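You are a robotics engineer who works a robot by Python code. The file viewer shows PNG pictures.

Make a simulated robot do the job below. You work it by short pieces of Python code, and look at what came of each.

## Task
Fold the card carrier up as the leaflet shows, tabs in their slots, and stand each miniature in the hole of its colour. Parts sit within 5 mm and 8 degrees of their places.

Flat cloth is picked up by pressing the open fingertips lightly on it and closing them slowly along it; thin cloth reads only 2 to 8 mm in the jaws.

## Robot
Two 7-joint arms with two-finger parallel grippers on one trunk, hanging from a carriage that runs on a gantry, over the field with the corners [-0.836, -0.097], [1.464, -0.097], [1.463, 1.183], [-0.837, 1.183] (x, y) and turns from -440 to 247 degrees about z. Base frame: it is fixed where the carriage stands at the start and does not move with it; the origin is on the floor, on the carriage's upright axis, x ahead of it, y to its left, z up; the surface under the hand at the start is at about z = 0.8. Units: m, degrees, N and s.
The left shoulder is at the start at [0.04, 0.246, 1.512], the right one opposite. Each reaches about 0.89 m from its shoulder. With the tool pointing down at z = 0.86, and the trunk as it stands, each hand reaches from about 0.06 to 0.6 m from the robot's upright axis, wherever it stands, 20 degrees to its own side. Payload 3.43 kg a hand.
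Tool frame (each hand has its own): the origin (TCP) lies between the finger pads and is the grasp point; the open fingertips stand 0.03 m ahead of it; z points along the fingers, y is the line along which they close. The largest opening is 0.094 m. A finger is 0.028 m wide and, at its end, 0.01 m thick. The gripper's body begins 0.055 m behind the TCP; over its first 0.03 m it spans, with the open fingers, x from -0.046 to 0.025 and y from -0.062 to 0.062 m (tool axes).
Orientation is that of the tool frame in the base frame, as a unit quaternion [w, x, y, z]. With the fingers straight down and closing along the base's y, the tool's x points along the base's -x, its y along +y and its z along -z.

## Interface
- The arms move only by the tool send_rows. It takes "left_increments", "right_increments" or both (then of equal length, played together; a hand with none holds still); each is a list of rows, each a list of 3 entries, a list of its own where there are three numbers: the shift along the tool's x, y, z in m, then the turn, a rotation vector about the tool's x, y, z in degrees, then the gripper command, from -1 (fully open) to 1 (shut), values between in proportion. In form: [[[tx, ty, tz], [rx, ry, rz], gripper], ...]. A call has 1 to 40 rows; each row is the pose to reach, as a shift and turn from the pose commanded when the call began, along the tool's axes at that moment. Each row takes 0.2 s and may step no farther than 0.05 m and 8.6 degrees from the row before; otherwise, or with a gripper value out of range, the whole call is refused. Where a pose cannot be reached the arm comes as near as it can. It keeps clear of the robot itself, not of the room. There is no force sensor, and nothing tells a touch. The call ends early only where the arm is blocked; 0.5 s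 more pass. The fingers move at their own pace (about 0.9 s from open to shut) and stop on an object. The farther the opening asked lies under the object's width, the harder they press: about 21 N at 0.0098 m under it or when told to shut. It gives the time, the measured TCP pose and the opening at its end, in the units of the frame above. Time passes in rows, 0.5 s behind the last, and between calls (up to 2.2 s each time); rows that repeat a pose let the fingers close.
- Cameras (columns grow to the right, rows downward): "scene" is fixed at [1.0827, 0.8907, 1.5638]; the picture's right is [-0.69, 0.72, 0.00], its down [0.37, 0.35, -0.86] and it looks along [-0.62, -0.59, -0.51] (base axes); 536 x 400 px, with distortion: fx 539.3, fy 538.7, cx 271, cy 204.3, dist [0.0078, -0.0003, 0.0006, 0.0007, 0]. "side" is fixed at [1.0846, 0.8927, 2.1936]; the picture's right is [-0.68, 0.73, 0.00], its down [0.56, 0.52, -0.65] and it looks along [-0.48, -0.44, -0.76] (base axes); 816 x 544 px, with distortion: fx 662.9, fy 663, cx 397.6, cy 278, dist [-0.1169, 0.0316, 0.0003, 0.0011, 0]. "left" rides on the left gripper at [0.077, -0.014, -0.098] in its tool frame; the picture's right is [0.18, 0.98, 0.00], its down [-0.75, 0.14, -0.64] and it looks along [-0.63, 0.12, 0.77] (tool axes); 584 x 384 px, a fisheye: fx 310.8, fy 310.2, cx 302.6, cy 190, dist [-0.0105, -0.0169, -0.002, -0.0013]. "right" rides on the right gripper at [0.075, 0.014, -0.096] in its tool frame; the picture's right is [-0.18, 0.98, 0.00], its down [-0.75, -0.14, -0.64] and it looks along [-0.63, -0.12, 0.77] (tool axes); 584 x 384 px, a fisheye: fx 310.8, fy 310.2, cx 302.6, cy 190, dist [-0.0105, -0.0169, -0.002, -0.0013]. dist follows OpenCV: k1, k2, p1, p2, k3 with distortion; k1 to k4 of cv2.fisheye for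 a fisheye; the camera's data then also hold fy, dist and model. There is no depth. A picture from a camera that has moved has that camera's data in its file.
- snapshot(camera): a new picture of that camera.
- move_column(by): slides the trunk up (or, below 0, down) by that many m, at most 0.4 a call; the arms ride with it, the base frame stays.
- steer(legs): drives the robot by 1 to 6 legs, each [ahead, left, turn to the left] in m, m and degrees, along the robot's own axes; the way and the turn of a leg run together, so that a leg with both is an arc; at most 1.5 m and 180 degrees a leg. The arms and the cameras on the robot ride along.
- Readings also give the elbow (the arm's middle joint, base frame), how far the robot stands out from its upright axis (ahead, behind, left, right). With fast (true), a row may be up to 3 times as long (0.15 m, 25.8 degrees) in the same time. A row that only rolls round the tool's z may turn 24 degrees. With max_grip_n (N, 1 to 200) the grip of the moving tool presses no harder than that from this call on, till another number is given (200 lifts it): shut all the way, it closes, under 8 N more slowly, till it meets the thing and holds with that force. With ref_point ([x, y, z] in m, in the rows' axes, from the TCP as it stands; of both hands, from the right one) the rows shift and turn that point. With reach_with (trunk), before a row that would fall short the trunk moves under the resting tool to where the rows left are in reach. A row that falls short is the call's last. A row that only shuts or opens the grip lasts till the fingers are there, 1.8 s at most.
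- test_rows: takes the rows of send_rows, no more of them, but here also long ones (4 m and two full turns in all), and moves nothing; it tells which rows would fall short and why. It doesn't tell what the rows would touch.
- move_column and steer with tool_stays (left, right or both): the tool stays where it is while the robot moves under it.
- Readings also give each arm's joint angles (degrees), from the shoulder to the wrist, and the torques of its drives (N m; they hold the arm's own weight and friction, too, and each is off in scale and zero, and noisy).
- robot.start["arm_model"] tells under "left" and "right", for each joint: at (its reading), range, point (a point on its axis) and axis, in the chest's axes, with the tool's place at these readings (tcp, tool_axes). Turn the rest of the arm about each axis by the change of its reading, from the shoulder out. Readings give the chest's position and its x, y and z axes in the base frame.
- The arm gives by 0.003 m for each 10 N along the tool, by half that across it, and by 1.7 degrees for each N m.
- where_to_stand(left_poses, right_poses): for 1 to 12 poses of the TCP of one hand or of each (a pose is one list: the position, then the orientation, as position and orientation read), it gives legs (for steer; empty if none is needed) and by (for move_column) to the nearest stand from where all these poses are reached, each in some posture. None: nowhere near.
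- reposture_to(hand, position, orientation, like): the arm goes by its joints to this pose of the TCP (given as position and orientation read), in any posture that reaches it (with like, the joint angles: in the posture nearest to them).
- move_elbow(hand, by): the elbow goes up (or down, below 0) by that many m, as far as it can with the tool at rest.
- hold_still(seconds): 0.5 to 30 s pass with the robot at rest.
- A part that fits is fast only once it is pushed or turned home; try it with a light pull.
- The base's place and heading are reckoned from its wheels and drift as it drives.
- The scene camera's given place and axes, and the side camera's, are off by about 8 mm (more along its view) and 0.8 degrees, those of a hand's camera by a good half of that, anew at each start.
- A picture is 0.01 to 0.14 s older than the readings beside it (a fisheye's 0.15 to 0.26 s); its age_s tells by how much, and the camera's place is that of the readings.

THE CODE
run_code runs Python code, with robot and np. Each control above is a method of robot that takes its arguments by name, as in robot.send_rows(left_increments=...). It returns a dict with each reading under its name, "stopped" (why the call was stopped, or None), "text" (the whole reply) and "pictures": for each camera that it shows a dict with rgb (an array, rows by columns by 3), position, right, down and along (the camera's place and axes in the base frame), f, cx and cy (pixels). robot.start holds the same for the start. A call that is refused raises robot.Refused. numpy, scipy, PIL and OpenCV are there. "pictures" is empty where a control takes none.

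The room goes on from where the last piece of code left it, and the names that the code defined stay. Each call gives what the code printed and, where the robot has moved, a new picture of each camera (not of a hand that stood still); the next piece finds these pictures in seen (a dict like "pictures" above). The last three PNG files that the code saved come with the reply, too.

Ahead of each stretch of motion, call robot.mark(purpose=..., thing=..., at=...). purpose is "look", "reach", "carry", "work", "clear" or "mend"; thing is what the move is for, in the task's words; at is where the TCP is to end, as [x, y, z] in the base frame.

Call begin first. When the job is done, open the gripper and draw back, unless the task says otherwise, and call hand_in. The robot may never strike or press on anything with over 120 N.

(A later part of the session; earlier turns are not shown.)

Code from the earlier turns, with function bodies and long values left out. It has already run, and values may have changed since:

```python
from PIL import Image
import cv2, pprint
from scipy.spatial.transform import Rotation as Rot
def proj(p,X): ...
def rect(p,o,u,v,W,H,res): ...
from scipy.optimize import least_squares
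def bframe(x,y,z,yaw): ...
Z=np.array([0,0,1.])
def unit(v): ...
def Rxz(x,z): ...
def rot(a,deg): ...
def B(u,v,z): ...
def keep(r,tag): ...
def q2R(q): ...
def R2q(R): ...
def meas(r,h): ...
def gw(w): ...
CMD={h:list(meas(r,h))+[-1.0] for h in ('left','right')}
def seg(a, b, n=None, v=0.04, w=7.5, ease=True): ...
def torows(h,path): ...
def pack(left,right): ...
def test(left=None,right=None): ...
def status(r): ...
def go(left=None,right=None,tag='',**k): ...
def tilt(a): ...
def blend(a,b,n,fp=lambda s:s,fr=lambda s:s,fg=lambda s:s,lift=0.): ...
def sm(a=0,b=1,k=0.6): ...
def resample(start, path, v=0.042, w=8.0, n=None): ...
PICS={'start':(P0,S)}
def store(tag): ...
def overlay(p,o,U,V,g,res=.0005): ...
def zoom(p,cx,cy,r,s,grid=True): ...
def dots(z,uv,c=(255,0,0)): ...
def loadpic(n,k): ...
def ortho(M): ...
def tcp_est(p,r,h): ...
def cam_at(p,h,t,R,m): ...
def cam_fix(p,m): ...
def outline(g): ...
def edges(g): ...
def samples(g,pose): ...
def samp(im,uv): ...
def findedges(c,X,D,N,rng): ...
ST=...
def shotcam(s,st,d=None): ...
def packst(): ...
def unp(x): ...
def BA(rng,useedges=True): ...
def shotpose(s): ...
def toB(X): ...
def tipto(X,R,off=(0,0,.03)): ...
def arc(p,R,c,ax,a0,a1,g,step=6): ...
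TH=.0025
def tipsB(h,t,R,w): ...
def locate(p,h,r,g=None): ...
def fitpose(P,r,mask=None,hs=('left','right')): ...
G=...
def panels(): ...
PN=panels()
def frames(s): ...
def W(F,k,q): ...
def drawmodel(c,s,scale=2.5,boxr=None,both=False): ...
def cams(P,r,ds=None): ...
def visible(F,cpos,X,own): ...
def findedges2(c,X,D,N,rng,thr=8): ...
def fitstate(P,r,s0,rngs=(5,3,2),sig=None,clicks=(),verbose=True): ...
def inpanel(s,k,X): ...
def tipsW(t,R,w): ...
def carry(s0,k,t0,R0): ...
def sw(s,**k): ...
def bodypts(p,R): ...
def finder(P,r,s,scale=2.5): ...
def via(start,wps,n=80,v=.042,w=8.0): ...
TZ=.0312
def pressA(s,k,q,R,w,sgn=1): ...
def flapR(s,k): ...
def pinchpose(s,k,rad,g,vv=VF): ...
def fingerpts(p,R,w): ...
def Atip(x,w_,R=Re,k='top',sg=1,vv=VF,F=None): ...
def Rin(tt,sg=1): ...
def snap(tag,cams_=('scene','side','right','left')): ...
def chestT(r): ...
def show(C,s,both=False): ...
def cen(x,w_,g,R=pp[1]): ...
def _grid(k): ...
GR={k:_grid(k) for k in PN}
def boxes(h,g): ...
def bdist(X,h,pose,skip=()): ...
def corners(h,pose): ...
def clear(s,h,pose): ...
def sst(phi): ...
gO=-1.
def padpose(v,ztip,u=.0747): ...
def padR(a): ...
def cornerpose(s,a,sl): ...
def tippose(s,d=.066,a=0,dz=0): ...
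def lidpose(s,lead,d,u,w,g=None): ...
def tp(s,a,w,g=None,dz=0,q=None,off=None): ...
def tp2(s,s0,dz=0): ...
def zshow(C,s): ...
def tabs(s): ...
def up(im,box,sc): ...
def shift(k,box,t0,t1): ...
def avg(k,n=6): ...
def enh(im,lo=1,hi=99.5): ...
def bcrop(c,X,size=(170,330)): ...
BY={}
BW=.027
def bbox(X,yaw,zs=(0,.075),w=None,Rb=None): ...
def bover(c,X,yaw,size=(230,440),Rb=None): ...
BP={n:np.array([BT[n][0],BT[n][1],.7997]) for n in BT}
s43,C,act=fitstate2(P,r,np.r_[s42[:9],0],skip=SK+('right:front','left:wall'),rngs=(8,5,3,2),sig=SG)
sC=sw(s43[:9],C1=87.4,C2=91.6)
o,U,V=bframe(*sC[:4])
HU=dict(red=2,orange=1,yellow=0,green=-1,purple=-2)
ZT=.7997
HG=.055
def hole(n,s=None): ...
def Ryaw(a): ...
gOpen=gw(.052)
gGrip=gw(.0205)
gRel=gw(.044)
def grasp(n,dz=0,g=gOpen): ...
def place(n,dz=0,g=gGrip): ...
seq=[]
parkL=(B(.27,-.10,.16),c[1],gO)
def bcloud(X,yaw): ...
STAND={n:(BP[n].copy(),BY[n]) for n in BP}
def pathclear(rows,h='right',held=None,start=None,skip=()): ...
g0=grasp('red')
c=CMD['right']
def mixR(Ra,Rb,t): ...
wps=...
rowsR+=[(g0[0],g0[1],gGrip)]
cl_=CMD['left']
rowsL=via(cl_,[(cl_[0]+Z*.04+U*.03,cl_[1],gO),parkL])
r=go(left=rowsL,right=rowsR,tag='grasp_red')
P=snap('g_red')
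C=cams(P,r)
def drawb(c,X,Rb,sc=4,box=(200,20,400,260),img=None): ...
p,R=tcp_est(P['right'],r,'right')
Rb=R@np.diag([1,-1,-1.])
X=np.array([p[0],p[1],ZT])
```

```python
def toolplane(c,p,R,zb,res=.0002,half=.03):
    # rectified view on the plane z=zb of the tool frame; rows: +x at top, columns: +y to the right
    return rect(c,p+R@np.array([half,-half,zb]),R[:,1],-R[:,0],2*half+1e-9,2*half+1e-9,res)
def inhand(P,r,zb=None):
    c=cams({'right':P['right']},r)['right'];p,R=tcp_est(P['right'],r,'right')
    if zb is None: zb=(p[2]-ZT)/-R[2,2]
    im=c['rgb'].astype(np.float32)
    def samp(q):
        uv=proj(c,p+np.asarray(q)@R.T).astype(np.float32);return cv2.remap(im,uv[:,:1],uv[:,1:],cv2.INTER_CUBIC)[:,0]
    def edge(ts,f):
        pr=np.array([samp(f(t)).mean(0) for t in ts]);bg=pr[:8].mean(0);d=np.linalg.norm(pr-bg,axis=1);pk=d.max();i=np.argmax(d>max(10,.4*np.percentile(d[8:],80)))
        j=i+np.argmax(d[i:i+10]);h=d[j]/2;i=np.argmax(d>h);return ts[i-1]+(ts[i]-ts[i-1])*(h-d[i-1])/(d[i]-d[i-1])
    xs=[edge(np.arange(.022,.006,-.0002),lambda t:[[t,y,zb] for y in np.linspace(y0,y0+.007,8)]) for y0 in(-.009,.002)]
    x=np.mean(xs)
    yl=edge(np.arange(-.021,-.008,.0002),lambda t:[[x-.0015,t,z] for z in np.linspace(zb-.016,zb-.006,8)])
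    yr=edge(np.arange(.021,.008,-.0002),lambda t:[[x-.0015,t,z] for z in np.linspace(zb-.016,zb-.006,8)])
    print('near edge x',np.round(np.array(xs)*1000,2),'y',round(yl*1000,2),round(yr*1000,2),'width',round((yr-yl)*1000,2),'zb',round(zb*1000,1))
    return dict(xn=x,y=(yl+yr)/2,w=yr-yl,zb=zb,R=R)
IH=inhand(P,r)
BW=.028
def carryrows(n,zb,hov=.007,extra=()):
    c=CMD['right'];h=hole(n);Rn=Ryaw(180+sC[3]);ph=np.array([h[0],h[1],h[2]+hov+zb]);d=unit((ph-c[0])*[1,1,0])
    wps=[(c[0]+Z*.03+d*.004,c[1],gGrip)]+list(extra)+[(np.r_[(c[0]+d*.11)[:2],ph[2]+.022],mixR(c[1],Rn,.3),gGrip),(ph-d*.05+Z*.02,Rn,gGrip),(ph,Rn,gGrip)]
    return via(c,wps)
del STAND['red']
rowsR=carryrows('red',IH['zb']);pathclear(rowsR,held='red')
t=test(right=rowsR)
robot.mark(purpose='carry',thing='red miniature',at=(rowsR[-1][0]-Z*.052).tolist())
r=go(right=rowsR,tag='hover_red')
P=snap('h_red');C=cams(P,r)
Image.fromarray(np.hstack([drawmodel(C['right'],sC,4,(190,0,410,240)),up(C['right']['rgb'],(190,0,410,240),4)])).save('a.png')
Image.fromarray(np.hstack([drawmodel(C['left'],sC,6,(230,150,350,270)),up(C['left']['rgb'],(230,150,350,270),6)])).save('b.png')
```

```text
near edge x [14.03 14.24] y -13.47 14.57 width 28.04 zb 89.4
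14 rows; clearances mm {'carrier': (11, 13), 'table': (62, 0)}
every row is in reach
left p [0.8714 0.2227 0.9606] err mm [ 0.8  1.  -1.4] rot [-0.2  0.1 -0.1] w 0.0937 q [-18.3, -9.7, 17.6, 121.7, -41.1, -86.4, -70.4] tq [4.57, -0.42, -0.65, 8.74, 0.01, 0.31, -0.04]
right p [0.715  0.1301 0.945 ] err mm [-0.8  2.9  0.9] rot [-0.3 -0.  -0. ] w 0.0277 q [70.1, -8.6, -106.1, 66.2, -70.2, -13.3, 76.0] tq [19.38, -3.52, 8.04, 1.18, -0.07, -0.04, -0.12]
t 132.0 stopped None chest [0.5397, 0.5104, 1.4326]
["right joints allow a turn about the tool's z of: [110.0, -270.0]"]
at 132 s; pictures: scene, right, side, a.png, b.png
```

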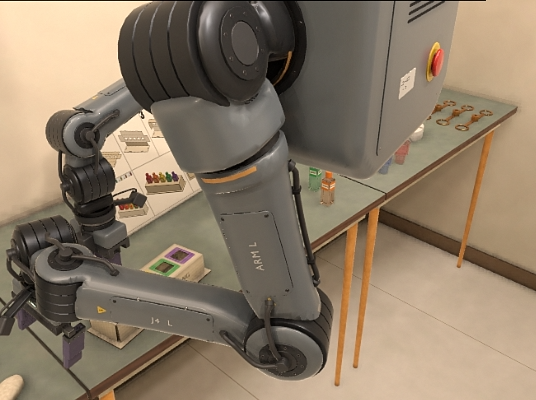

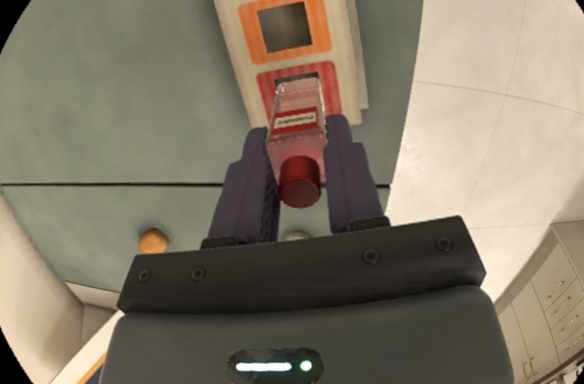

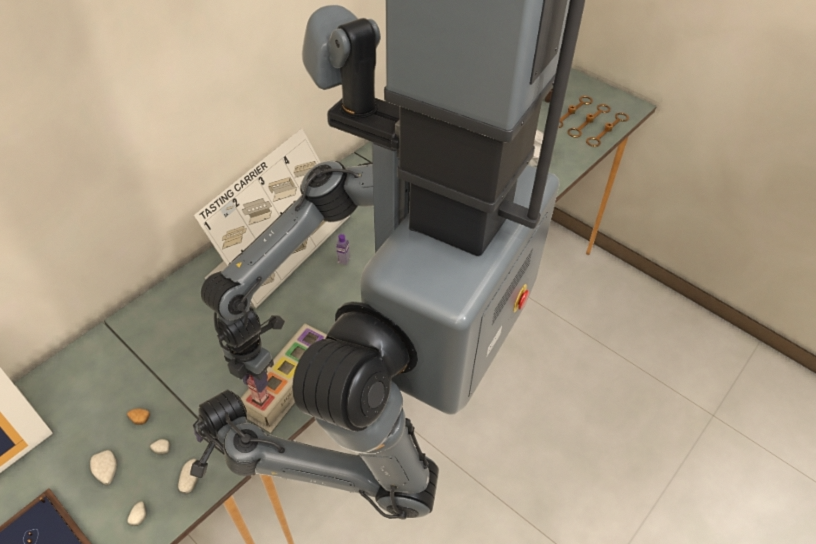

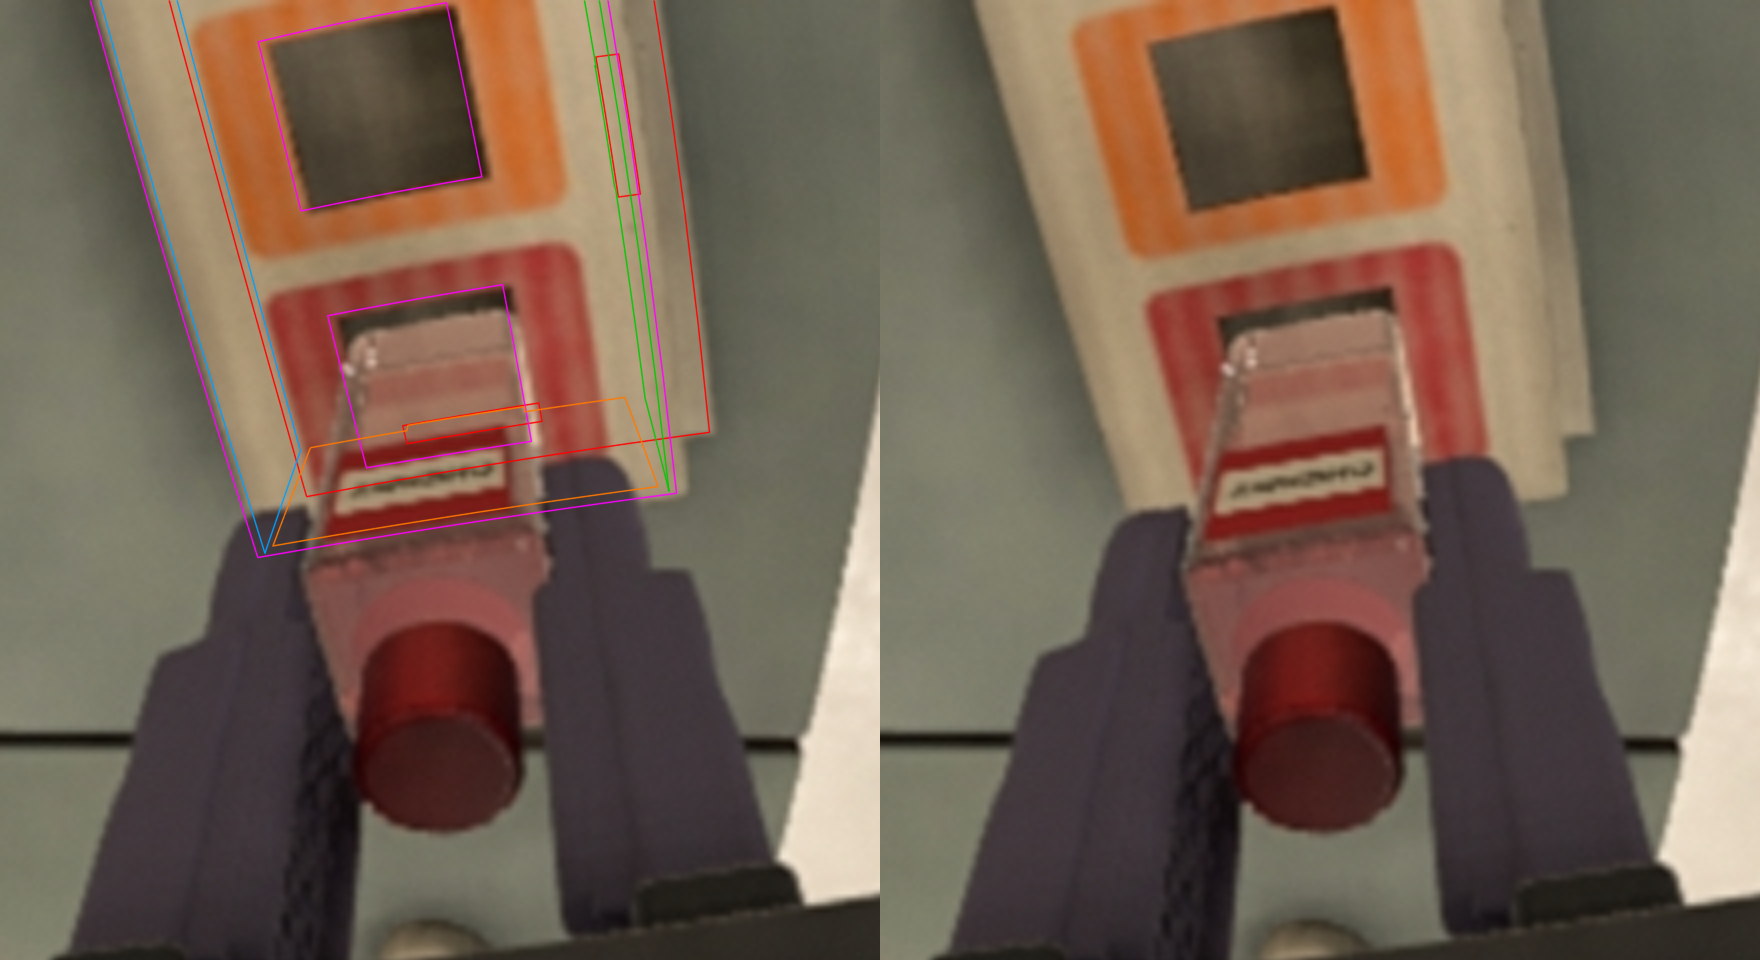

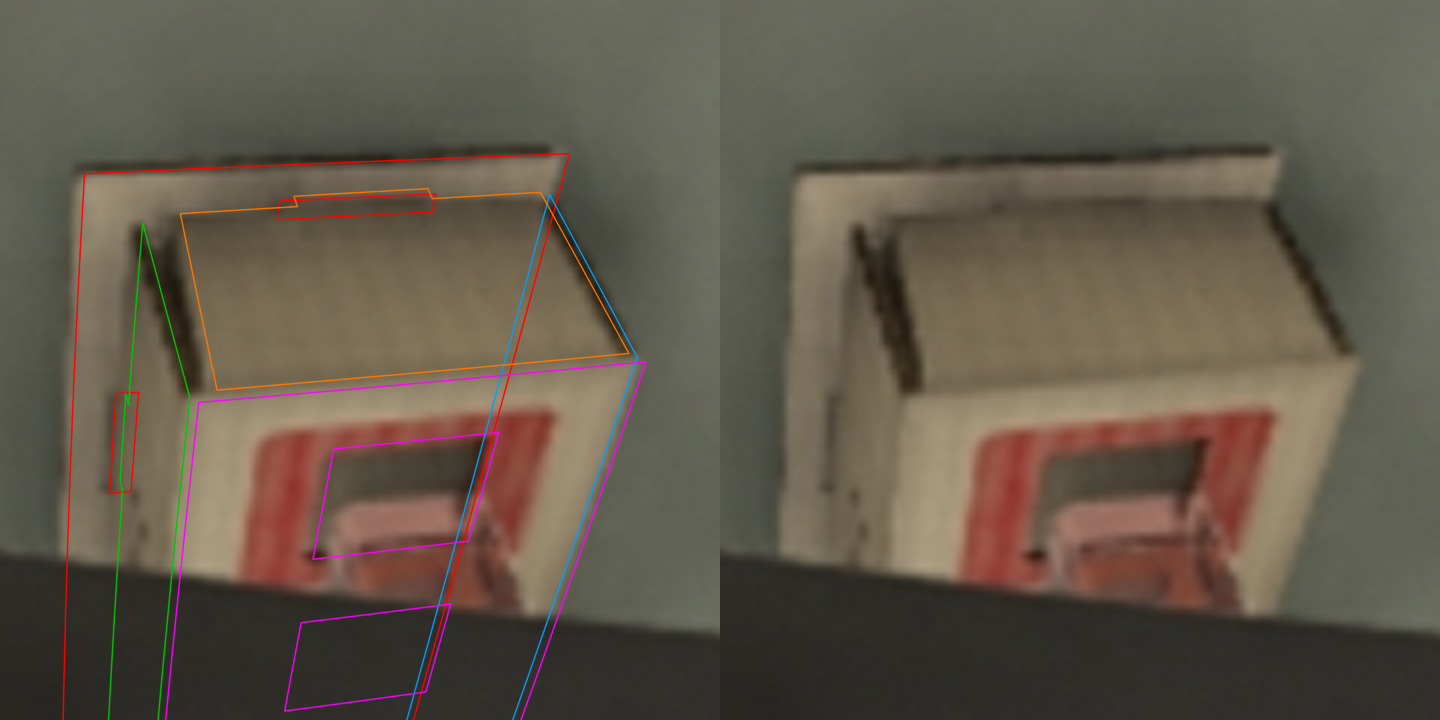

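```python
FR=[.0225,.0245]
MASK=np.array([[270,76],[322,70],[332,108],[356,108],[392,212],[584,190],[584,384],[0,384],[0,270],[196,240],[244,124],[264,120]],np.float32)
def lidfit(P,r,n,free=False,draw=True,sig=(.003,.003,.001,.01)):
    pic=P['right'];p0,R0=tcp_est(pic,r,'right');F=frames(sC);im=cv2.GaussianBlur(pic['rgb'].astype(np.float32),(0,0),.6)
    R0=ortho(R0+CMD['right'][1]*.5)
    S=[]
    for k in HU:
        if HU[k]>HU[n] or HU[k]<HU[n]-2: continue
        for kind in(0,1):
            for ax in(0,1):
                for sg in(-1,1):
                    for t in np.linspace(-1,1,11): S.append((HU[k],kind,ax,sg,t*(.0135 if kind==0 else .016)))
    S=np.array(S)
    def pts(x,off=0):
        half=np.where(S[:,1]==0,x[6]/2,np.where(S[:,2]==0,x[4],x[5]))+off
        a=np.where(S[:,2]==0,S[:,3]*half,S[:,4]);b=np.where(S[:,2]==1,S[:,3]*half,S[:,4])
        return W(F,'top',np.c_[S[:,0]*G['hp']+a,G['Hw']+G['Wt']/2+b,np.full(len(S),-TH)])
    def cam(x): return cam_at(pic,'right',p0+x[:3],rot(Z,np.degrees(x[3]))@R0,ST['m']['right'])
    x=np.r_[0,0,0,0,FR,G['hs']];x0=x.copy();sg_=np.r_[sig,[.002 if free else .00005]*2,.0005 if free else .00005]
    for rg in(6,4,2.5,2):
        c=cam(x);uv=proj(c,pts(x));nn=proj(c,pts(x,.001))-uv;nn/=np.linalg.norm(nn,axis=1)[:,None]
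        ts=np.arange(-rg,rg+.01,.25);q=(uv[:,None]+nn[:,None]*ts[None,:,None]).astype(np.float32)
        pr=cv2.remap(im,q[...,0],q[...,1],cv2.INTER_CUBIC);g=np.linalg.norm(np.gradient(pr,axis=1),axis=2)
        i=g.argmax(1);ok=(i>0)&(i<len(ts)-1)&(g.max(1)>2.5)&(uv[:,1]>4)
        ok&=np.array([cv2.pointPolygonTest(MASK,(float(a),float(b)),True)<-1 for a,b in uv])
        ii=np.clip(i,1,len(ts)-2);ar=np.arange(len(S));a,b,d=g[ar,ii-1],g[ar,ii],g[ar,ii+1];tt=ts[ii]+.25*np.clip(.5*(a-d)/(a-2*b+d-1e-9),-1,1)
        ob=uv+nn*tt[:,None]
        def f(x):
            e=np.sum((proj(cam(x),pts(x))-ob)*nn,1)[ok]/max(.3,rg/5);return np.r_[np.sign(e)*np.sqrt(np.log1p(e*e))*.7,(x-x0)/sg_]
        sol=least_squares(f,x,x_scale='jac');x=sol.x
    e=np.sum((proj(cam(x),pts(x))-ob)*nn,1)[ok];sd=np.sqrt(np.diag(np.linalg.inv(sol.jac.T@sol.jac)))
    p,R=p0+x[:3],rot(Z,np.degrees(x[3]))@R0
    print('n',ok.sum(),'med px',round(float(np.median(np.abs(e))),2),'sd mm',np.round(sd[:3]*1000,2),'sizes',np.round(x[4:]*1000,2),'act-cmd (U,V,Z)',np.round(np.array([U,V,Z])@(p-CMD['right'][0])*1000,2))
    if draw:
        big=cv2.resize(pic['rgb'],None,fx=5,fy=5,interpolation=cv2.INTER_CUBIC)
        for a in proj(cam(x),pts(x))[ok]: cv2.circle(big,(int((a[0]+.5)*5),int((a[1]+.5)*5)),2,(0,255,255),-1)
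        Image.fromarray(big[:5*225,5*190:5*410]).save('a.png')
    return p,R,x
def botoff(p,R,IH,n):
    Rt=IH['R'];ax=Rt.T@Z
    b=p+R@np.array([IH['xn']-BW/2,IH['y'],IH['zb']]);e=np.array([U,V,Z])@(b-hole(n));a=R@ax
    yaw=(np.degrees(np.arctan2(-R[1,0],-R[0,0]))-sC[3])
    print('bottom centre - hole (U,V,Z) mm',np.round(e*1000,2),'yaw',round(yaw,2),'lean (U,V) deg',np.round(np.degrees([a@U,a@V]),2));return e,yaw
p,R,x=lidfit(P,r,'red',free=True);FR=list(x[4:6])
e,yaw=botoff(p,R,IH,'red')
print('in-hand shift px',shift('right',(275,108,325,212),'g_red','h_red'))
```

```text
n 98 med px 0.21 sd mm [0.19 0.12 0.76] sizes [21.81 27.08 30.31] act-cmd (U,V,Z) [-0.52 -1.19  1.57]
bottom centre - hole (U,V,Z) mm [-0.67 -1.33  8.56] yaw -0.3 lean (U,V) deg [0.   0.18]
in-hand shift px [0.27 0.23]
at 132 s; pictures: a.png
```

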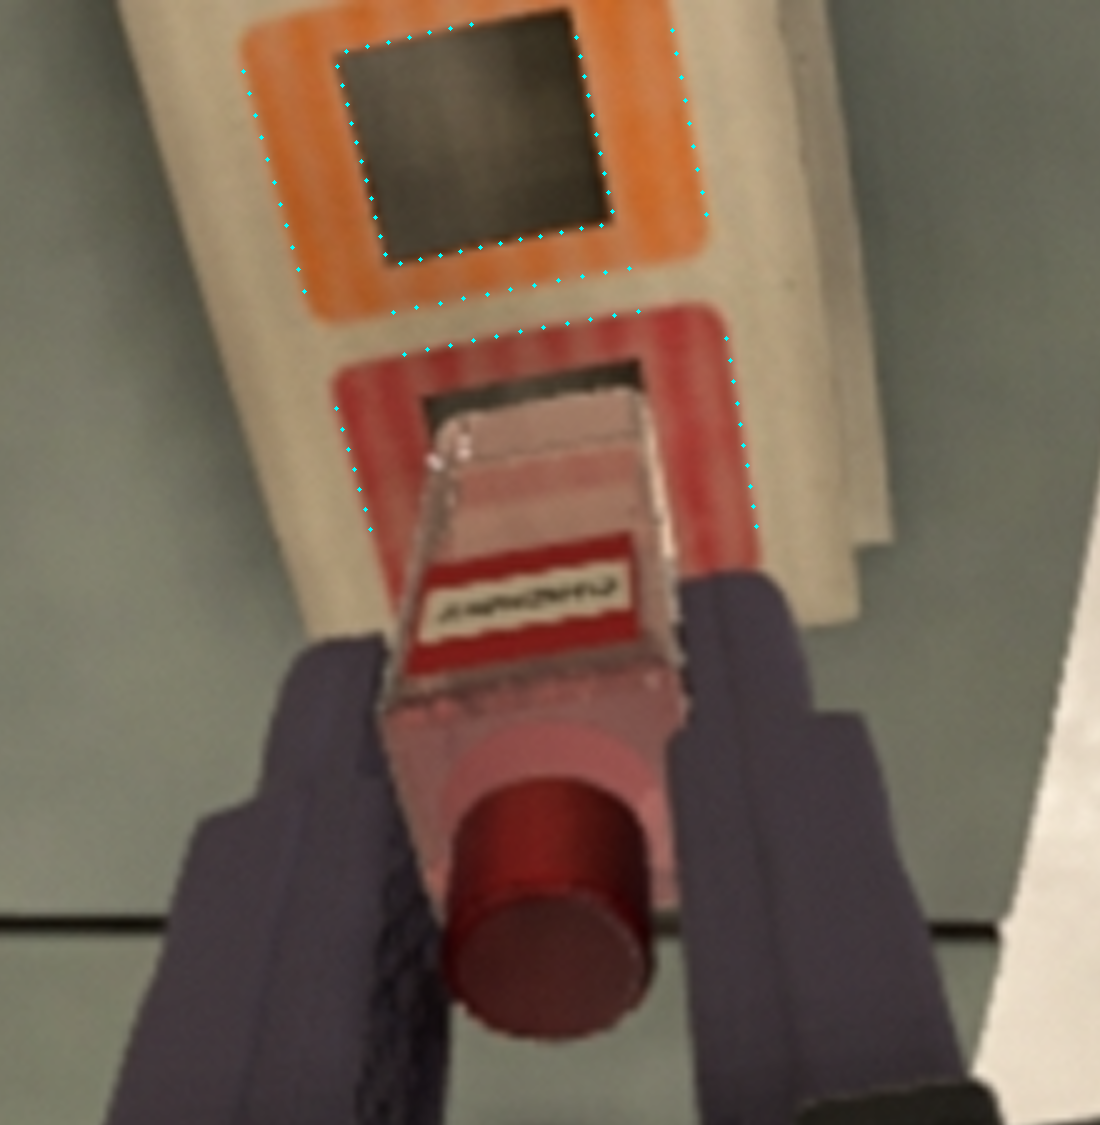

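```python
c=CMD['right'];corr=-U*e[0]-V*e[1];Rn=rot(Z,-yaw)@c[1]
rowsR=[(c[0]+corr-Z*.003,Rn,gGrip),(c[0]+corr-Z*(e[2]-.002),Rn,gGrip)]
robot.mark(purpose='carry',thing='red miniature',at=(rowsR[-1][0]-Z*.047).tolist())
r=go(right=rowsR,tag='hover_red2')
P=snap('h_red2')
p,R,x=lidfit(P,r,'red');e,yaw=botoff(p,R,IH,'red')
```

```text
left p [0.8715 0.2227 0.9606] err mm [ 0.9  1.  -1.4] rot [-0.2  0.1 -0.1] w 0.0937 q [-18.3, -9.7, 17.6, 121.7, -41.1, -86.4, -70.4] tq [3.98, -0.26, -0.88, 8.78, 0.04, 0.24, -0.03]
right p [0.717  0.1271 0.937 ] err mm [ 0.3  1.1 -0.5] rot [-0.3 -0.1  0. ] w 0.0277 q [69.4, -9.3, -106.8, 64.2, -69.2, -13.0, 74.3] tq [20.12, -3.57, 7.2, 1.51, -0.14, -0.04, -0.02]
t 132.8 stopped None chest [0.5399, 0.5104, 1.4326]
["right joints allow a turn about the tool's z of: [110.0, -270.0]"]
n 94 med px 0.25 sd mm [0.15 0.11 0.49] sizes [21.81 27.08 30.29] act-cmd (U,V,Z) [0.3  0.22 0.86]
bottom centre - hole (U,V,Z) mm [0.85 1.39 1.3 ] yaw 0.27 lean (U,V) deg [-0.02  0.2 ]
at 133 s; pictures: scene, right, side, a.png
```

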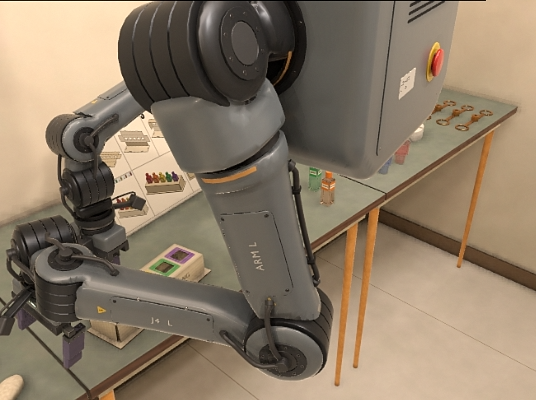

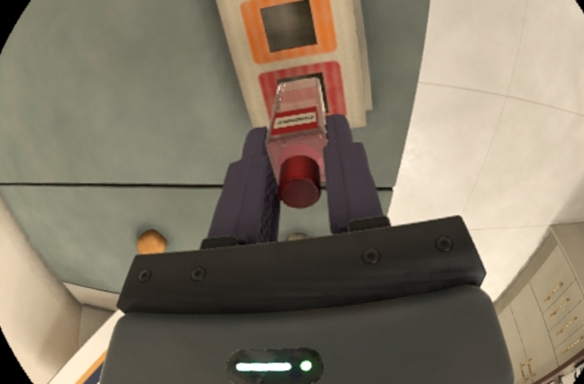

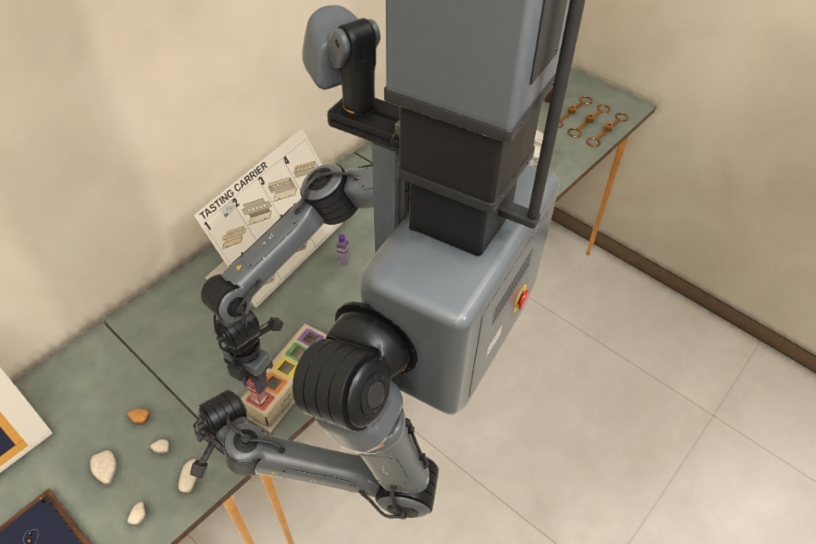

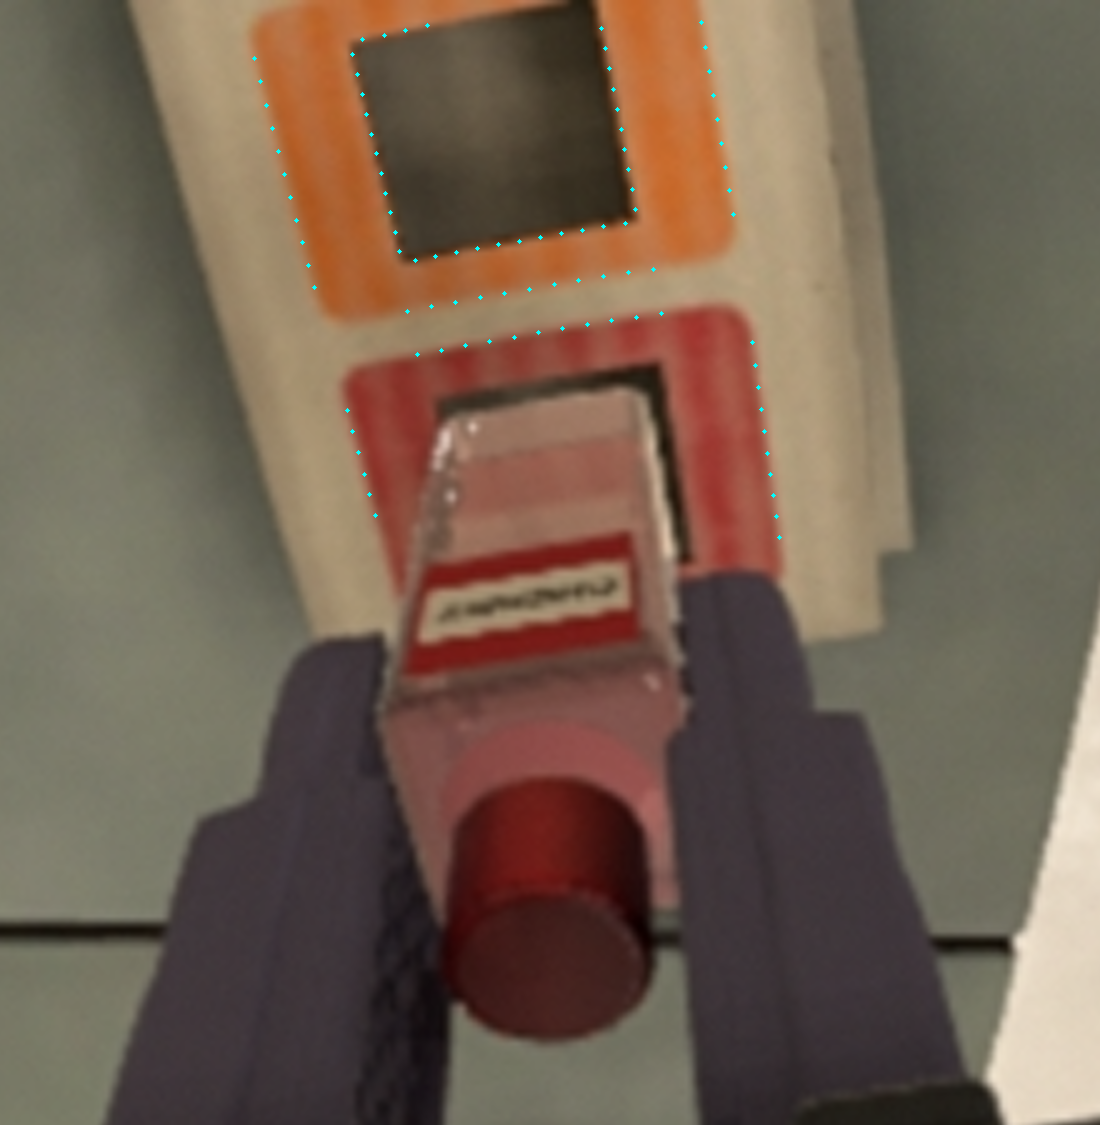

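```python
c=CMD['right'];corr=(-U*e[0]-V*e[1])*.82;Rn=rot(Z,-yaw*.7)@c[1]
rowsR=[(c[0]+corr,Rn,gGrip),(c[0]+corr-Z*.0015,Rn,gGrip),(c[0]+corr-Z*.0075,Rn,gGrip)]
robot.mark(purpose='carry',thing='red miniature',at=(rowsR[-1][0]-Z*.039).tolist())
r=go(right=rowsR,tag='in_red')
P=snap('i_red')
p,R,x=lidfit(P,r,'red');e,yaw=botoff(p,R,IH,'red')
print('in-hand shift px',shift('right',(275,108,325,212),'g_red','i_red'))
```

```text
left p [0.8716 0.2229 0.9605] err mm [ 1.   1.2 -1.5] rot [-0.2  0.1 -0.1] w 0.0937 q [-18.3, -9.7, 17.6, 121.7, -41.1, -86.4, -70.4] tq [4.19, 0.0, -0.91, 8.96, 0.07, 0.27, -0.03]
right p [0.7157 0.1282 0.9302] err mm [-0.1  1.2  0.2] rot [-0.4  0.1 -0.1] w 0.0277 q [68.7, -9.3, -107.2, 63.5, -68.5, -13.3, 74.0] tq [19.7, -2.99, 7.68, 1.41, -0.29, -0.05, -0.06]
t 133.7 stopped None chest [0.5399, 0.5105, 1.4326]
["right joints allow a turn about the tool's z of: [120.0, -170.0]"]
n 94 med px 0.27 sd mm [0.14 0.14 0.48] sizes [21.81 27.04 30.3 ] act-cmd (U,V,Z) [-0.55  0.9   2.79]
bottom centre - hole (U,V,Z) mm [-0.75  0.92 -4.28] yaw 0.09 lean (U,V) deg [0.02 0.2 ]
in-hand shift px [0.19 0.24]
at 134 s; pictures: scene, right, side, a.png
```

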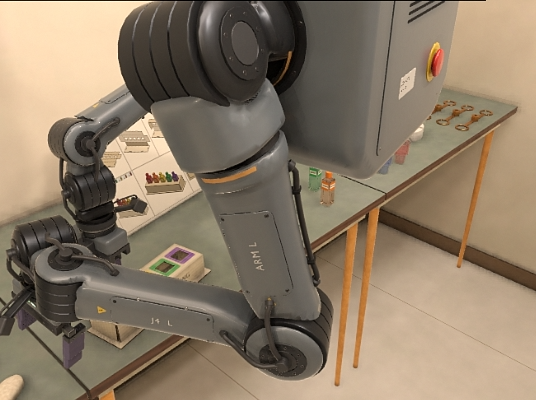

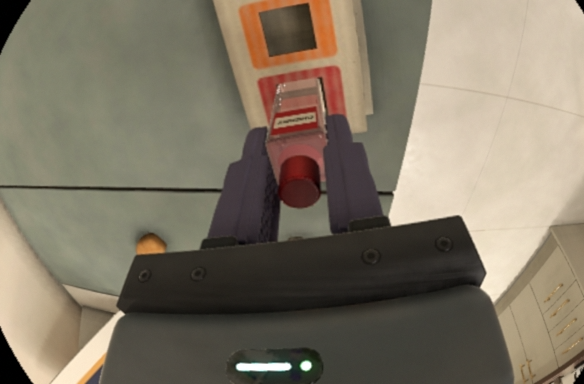

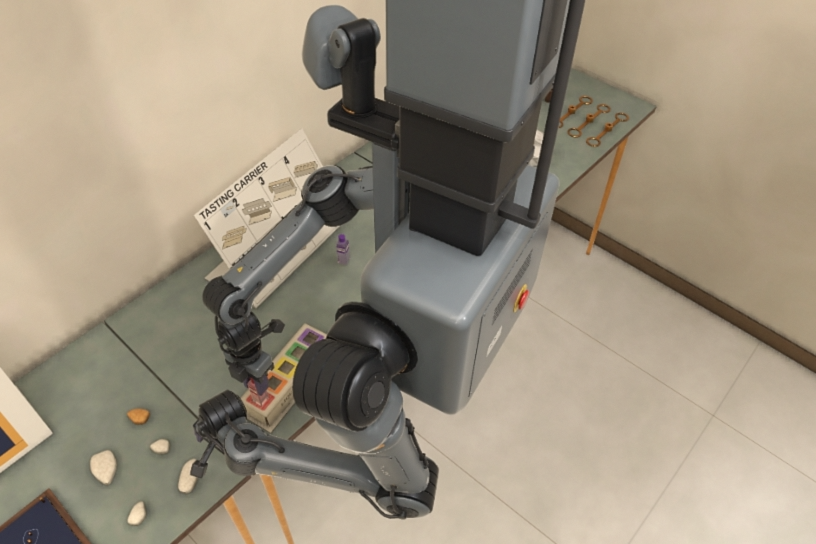

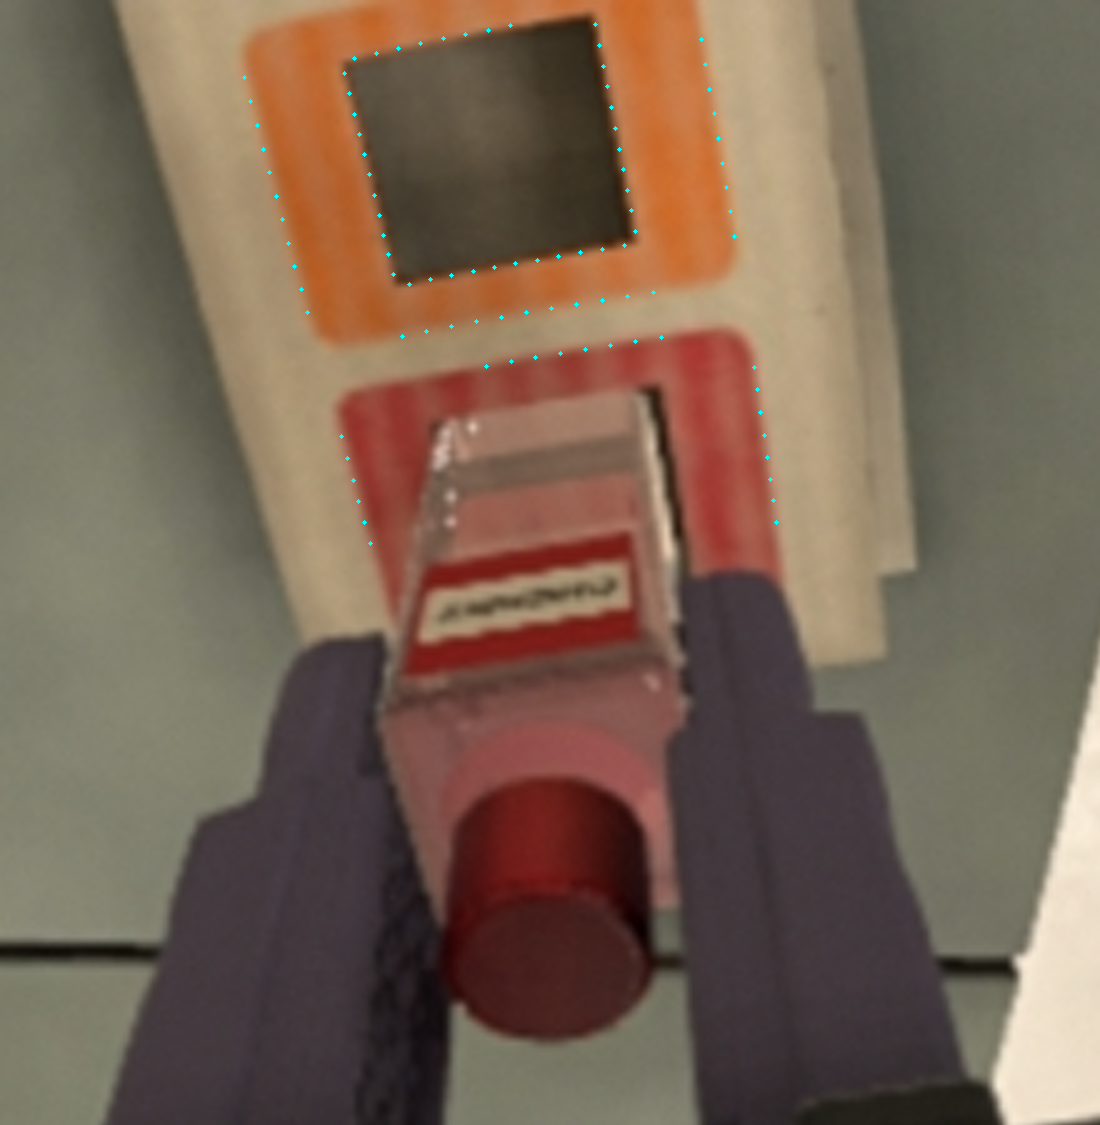

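```python
DEPTH=hole('red')[2]-sC[2]
def setdown(n,e,gain=.5):
    c=CMD['right'];corr=(-U*e[0]-V*e[1])*gain;dz=DEPTH+e[2]+.0008
    end=(c[0]+corr-Z*dz,c[1],gGrip)
    rows=[(c[0]+corr-Z*dz*f,c[1],gGrip) for f in(.25,.65,.92)]+[end,(end[0],end[1],gRel)]
    robot.mark(purpose='carry',thing=n+' miniature',at=end[0].tolist())
    r=go(right=rows,tag='set_'+n);h=hole(n);STAND[n]=(np.array([h[0],h[1],sC[2]]),sC[3]);return r
def reachrows(n,dz=-.002,extra=()):
    c=CMD['right'];g=grasp(n,dz)
    wps=[(c[0]-U*.035+Z*.018,c[1],gOpen),(c[0]-U*.13+Z*.04,mixR(c[1],g[1],.2),gOpen)]+list(extra)+[(g[0]-g[1][:,0]*.065+Z*.045,g[1],gOpen),(g[0]-g[1][:,0]*.010+Z*.026,g[1],gOpen),g]
    return via(c,wps,v=.046),g
r=setdown('red',e)
P=snap('s_red');Image.fromarray(up(P['right']['rgb'],(190,0,410,240),4)).save('b.png')
rowsR,g0=reachrows('orange');pathclear(rowsR)
t=test(right=rowsR)
print(r['right_width'])
```

```text
left p [0.8716 0.2227 0.9606] err mm [ 1.   1.  -1.4] rot [-0.4  0.  -0.1] w 0.0937 q [-18.2, -9.9, 17.8, 121.8, -41.2, -86.5, -70.6] tq [4.21, -0.48, -0.79, 8.73, 0.08, 0.29, -0.02]
right p [0.7152 0.1277 0.8885] err mm [-0.9  0.2  0.7] rot [-0.3 -0.  -0.3] w 0.0435 q [65.5, -12.1, -111.8, 55.9, -63.3, -11.4, 70.7] tq [18.9, -3.29, 6.03, 1.22, -0.07, -0.16, -0.07]
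t 135.4 stopped None chest [0.5391, 0.5101, 1.4312]
["right joints allow a turn about the tool's z of: [160.0, -130.0]"]
17 rows; clearances mm {'orange': (12, 16), 'green': (16, 16), 'red': (9, 0), 'carrier': (13, 0), 'table': (53, 16)}
every row is in reach
0.0435
at 135 s; pictures: scene, right, side, b.png
```

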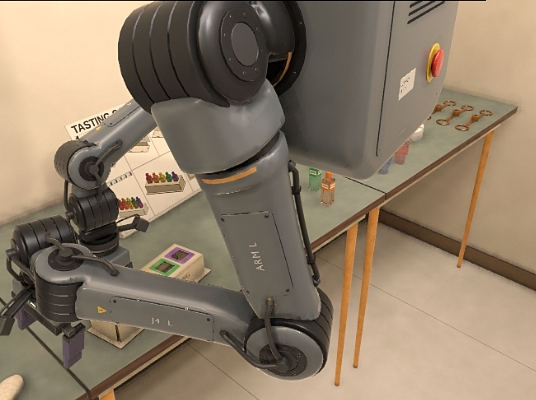

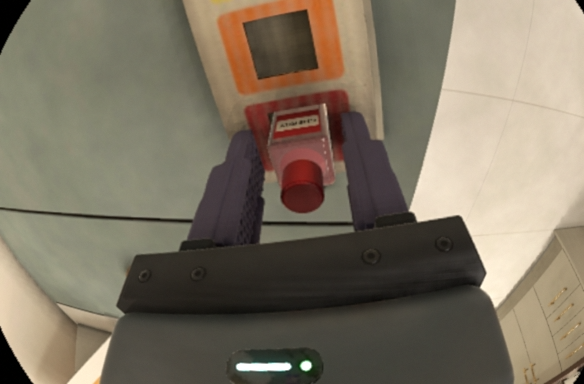

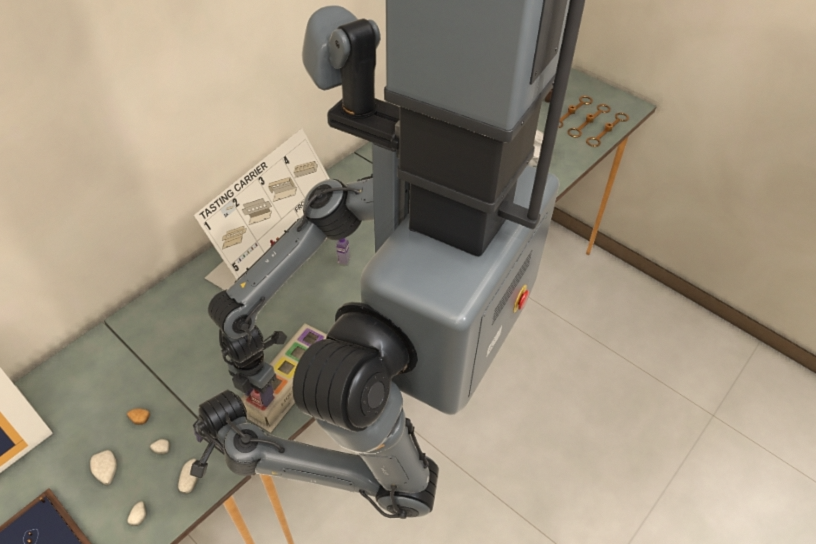

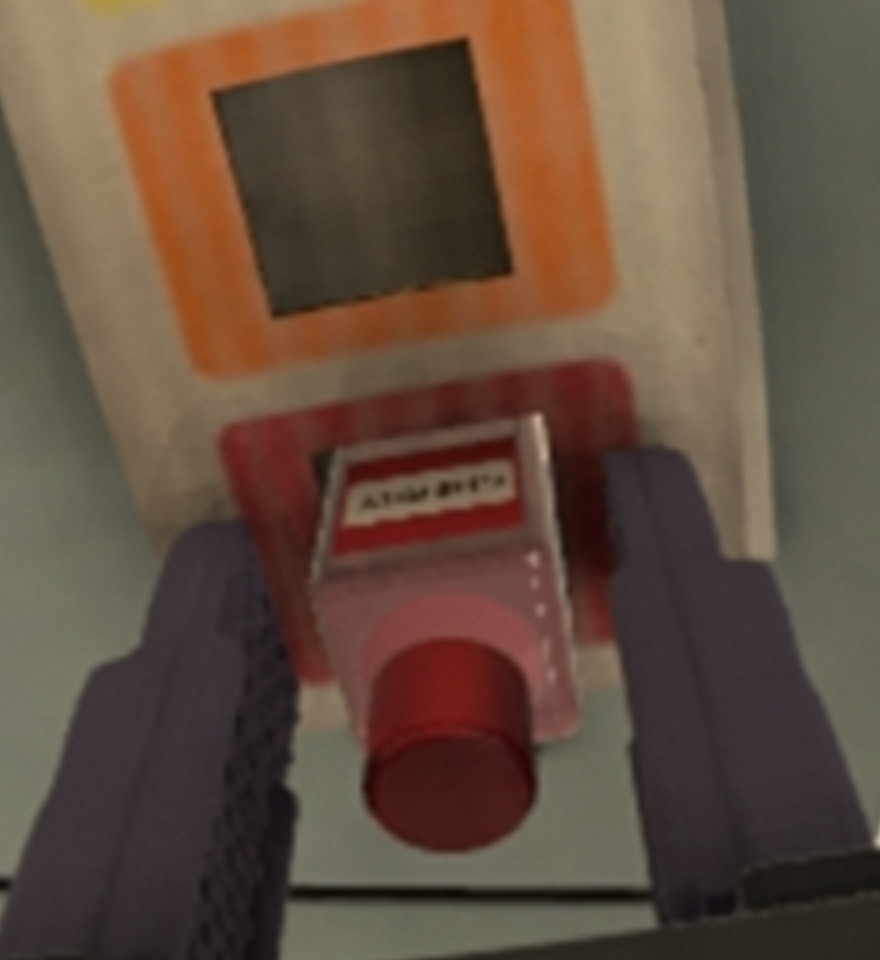

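```python
p,R,x=lidfit(P,r,'red',draw=False)
robot.mark(purpose='reach',thing='orange miniature',at=g0[0].tolist())
r=go(right=rowsR+[(g0[0],g0[1],gGrip)],tag='grasp_orange')
P=snap('g_orange');C=cams(P,r)
IH=inhand(P,r);IH['zg']=tcp_est(P['right'],r,'right')[0][2]
def showgrasp(P,r,IH):
    c=cams(P,r)['right'];p,R=tcp_est(P['right'],r,'right');X=p+R@np.array([IH['xn']-BW/2,IH['y'],IH['zb']])
    Image.fromarray(np.hstack([drawb(c,X,R@np.diag([1,-1,-1.])),up(c['rgb'],(200,20,400,260),4)])).save('a.png')
showgrasp(P,r,IH)
```

```text
n 71 med px 0.23 sd mm [0.1  0.16 0.34] sizes [21.81 27.07 30.31] act-cmd (U,V,Z) [-0.46  0.64  0.82]
left p [0.8716 0.2227 0.9606] err mm [ 1.   1.  -1.4] rot [-0.4  0.  -0.1] w 0.0937 q [-18.3, -9.8, 17.7, 121.7, -41.2, -86.4, -70.4] tq [4.19, -0.06, -0.83, 8.8, 0.05, 0.26, -0.04]
right p [0.0512 0.134  0.8866] err mm [ 0.1 -0.9  2.7] rot [-0.1 -0.2 -0.1] w 0.0278 q [64.8, 81.6, -119.4, 91.8, -35.5, -5.0, 19.2] tq [8.21, 8.3, 4.79, 0.41, -0.16, 0.0, -0.08]
t 140.9 stopped None chest [0.5402, 0.5107, 1.4319]
["right joints allow a turn about the tool's z of: [150.0, -190.0]"]
near edge x [18.24 15.39] y -12.03 11.33 width 23.35 zb 86.6
at 141 s; pictures: scene, right, side, a.png
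```

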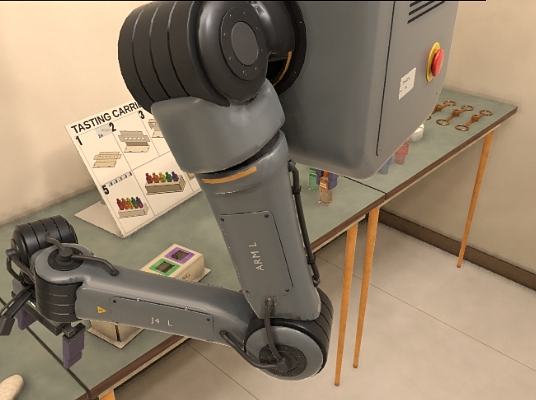

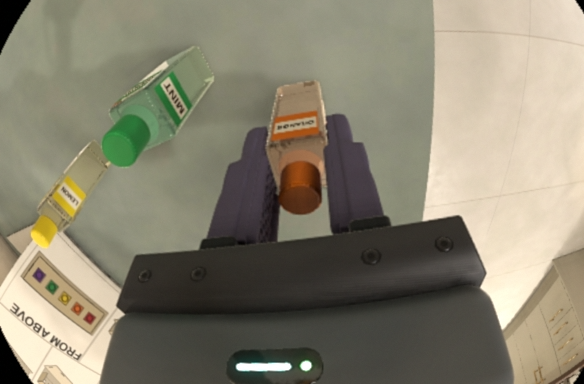

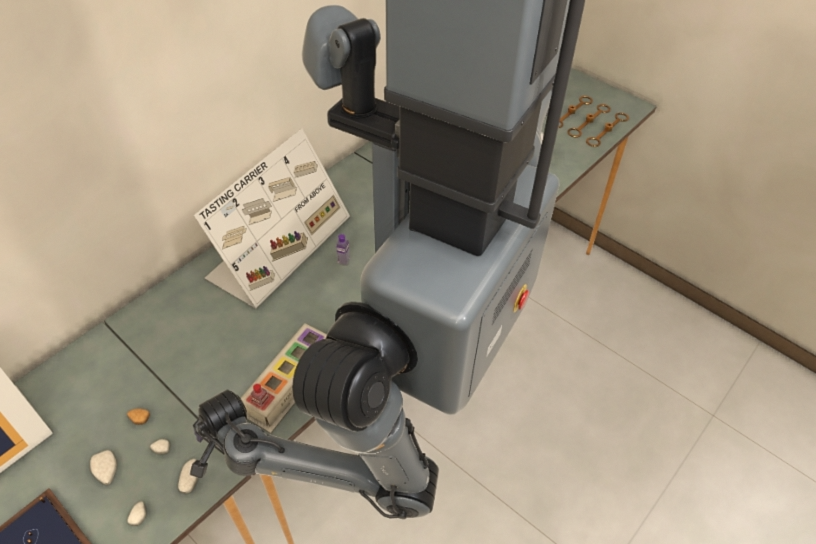

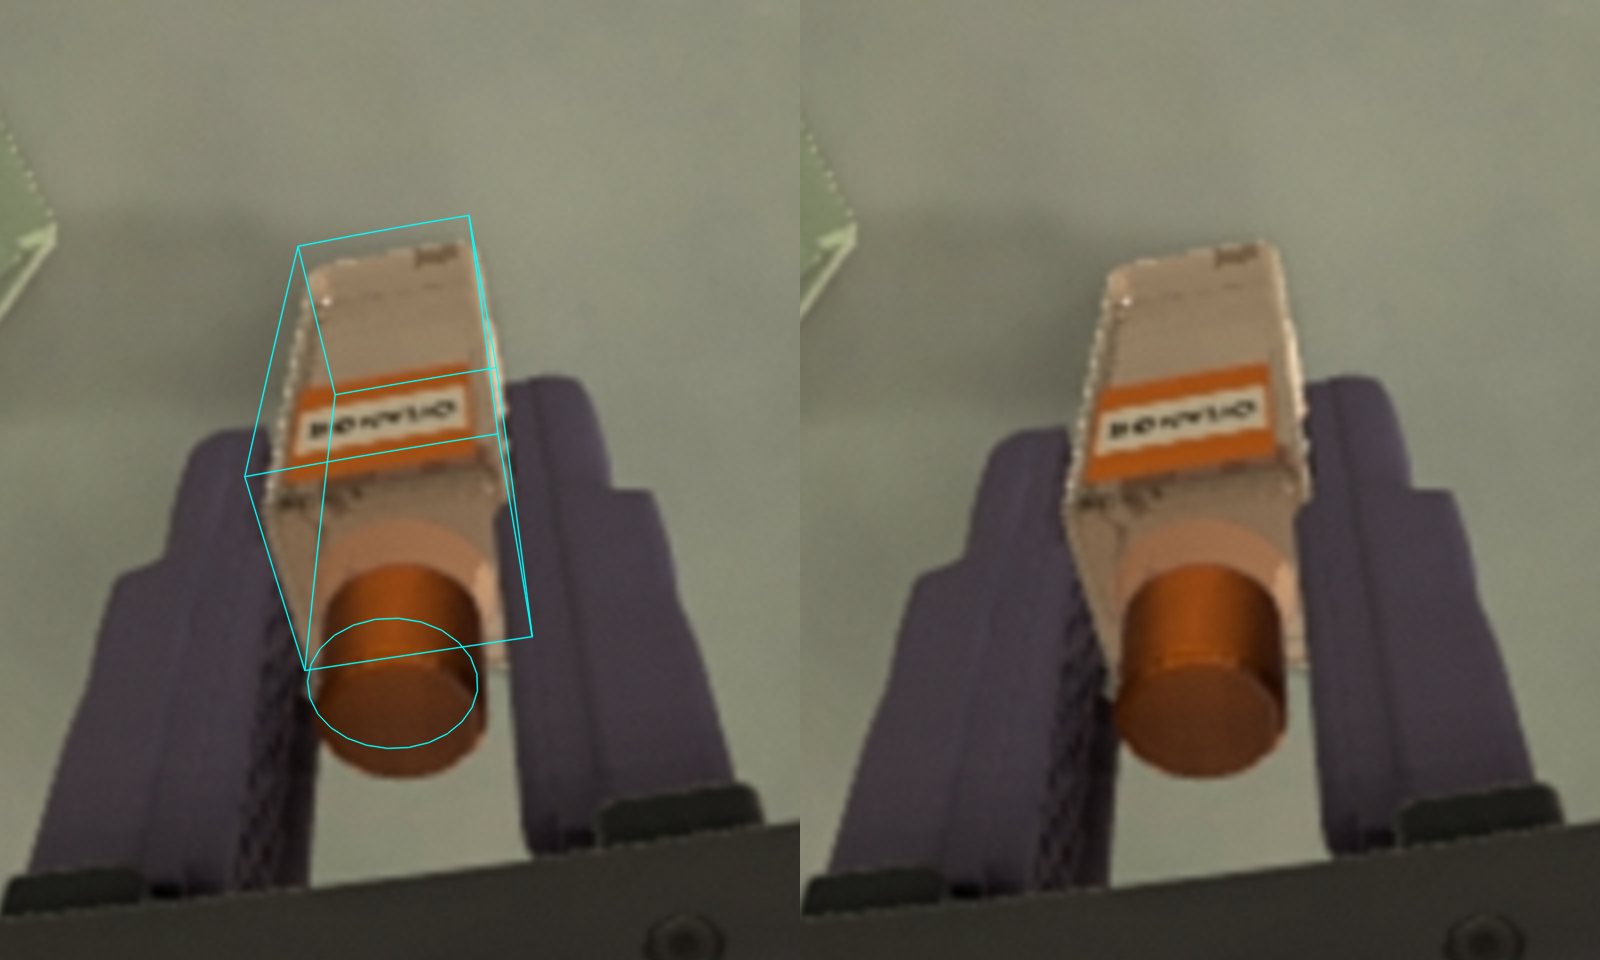

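```python
def inhand(P,r,zb=None):
    c=cams({'right':P['right']},r)['right'];p,R=tcp_est(P['right'],r,'right')
    if zb is None: zb=(p[2]-ZT)/-R[2,2]
    im=c['rgb'].astype(np.float32)
    def samp(q):
        uv=proj(c,p+np.asarray(q)@R.T).astype(np.float32);return cv2.remap(im,uv[:,:1],uv[:,1:],cv2.INTER_CUBIC)[:,0]
    def edge(ts,f):
        pr=np.array([samp(f(t)).mean(0) for t in ts]);g=np.gradient(cv2.GaussianBlur(pr,(1,0),sigmaX=.01,sigmaY=1.2) if False else gaussian_filter1d(pr,1.2,axis=0),axis=0)
        m=np.linalg.norm(g,axis=1);i=next(i for i in range(1,len(m)-1) if m[i]>.55*m.max() and m[i]>=m[i-1] and m[i]>=m[i+1])
        a,b,d=m[i-1:i+2];return ts[i]+(ts[1]-ts[0])*.5*(a-d)/(a-2*b+d)
    xs=[edge(np.arange(.020,.009,-.0002),lambda t:[[t,y,zb] for y in np.linspace(y0,y0+.005,8)]) for y0 in(-.009,-.003,.003)]
    x=np.median(xs)
    yl=edge(np.arange(-.018,-.011,.0002),lambda t:[[x-.0015,t,z] for z in np.linspace(zb-.016,zb-.006,8)])
    yr=edge(np.arange(.018,.011,-.0002),lambda t:[[x-.0015,t,z] for z in np.linspace(zb-.016,zb-.006,8)])
    print('near edge x',np.round(np.array(xs)*1000,2),'y',round(yl*1000,2),round(yr*1000,2),'width',round((yr-yl)*1000,2),'zb',round(zb*1000,1))
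    return dict(xn=x,y=float(np.clip((yl+yr)/2,.0001,.0008)),w=yr-yl,zb=zb,R=R,zg=p[2])
from scipy.ndimage import gaussian_filter1d
_=inhand(*PICS['g_red']);IH=inhand(P,r);showgrasp(P,r,IH)
c=cams(P,r)['right']
ims=[bover(c,BP[n],BY[n],size=(330,520)) for n in('green','yellow')]
Image.fromarray(np.hstack(ims)).save('b.png')
big=None
for n in('green','yellow'):
    big=drawb(c,BP[n],rot(Z,BY[n]),box=(0,0,584,384),img=big)
Image.fromarray(big[120:1040,80:920]).save('c.png')
```

```text
near edge x [14.01 14.19 14.22] y -13.42 14.61 width 28.03 zb 89.4
near edge x [12.99 13.1  11.87] y -13.86 14.33 width 28.2 zb 86.6
at 141 s; pictures: a.png, b.png, c.png
```

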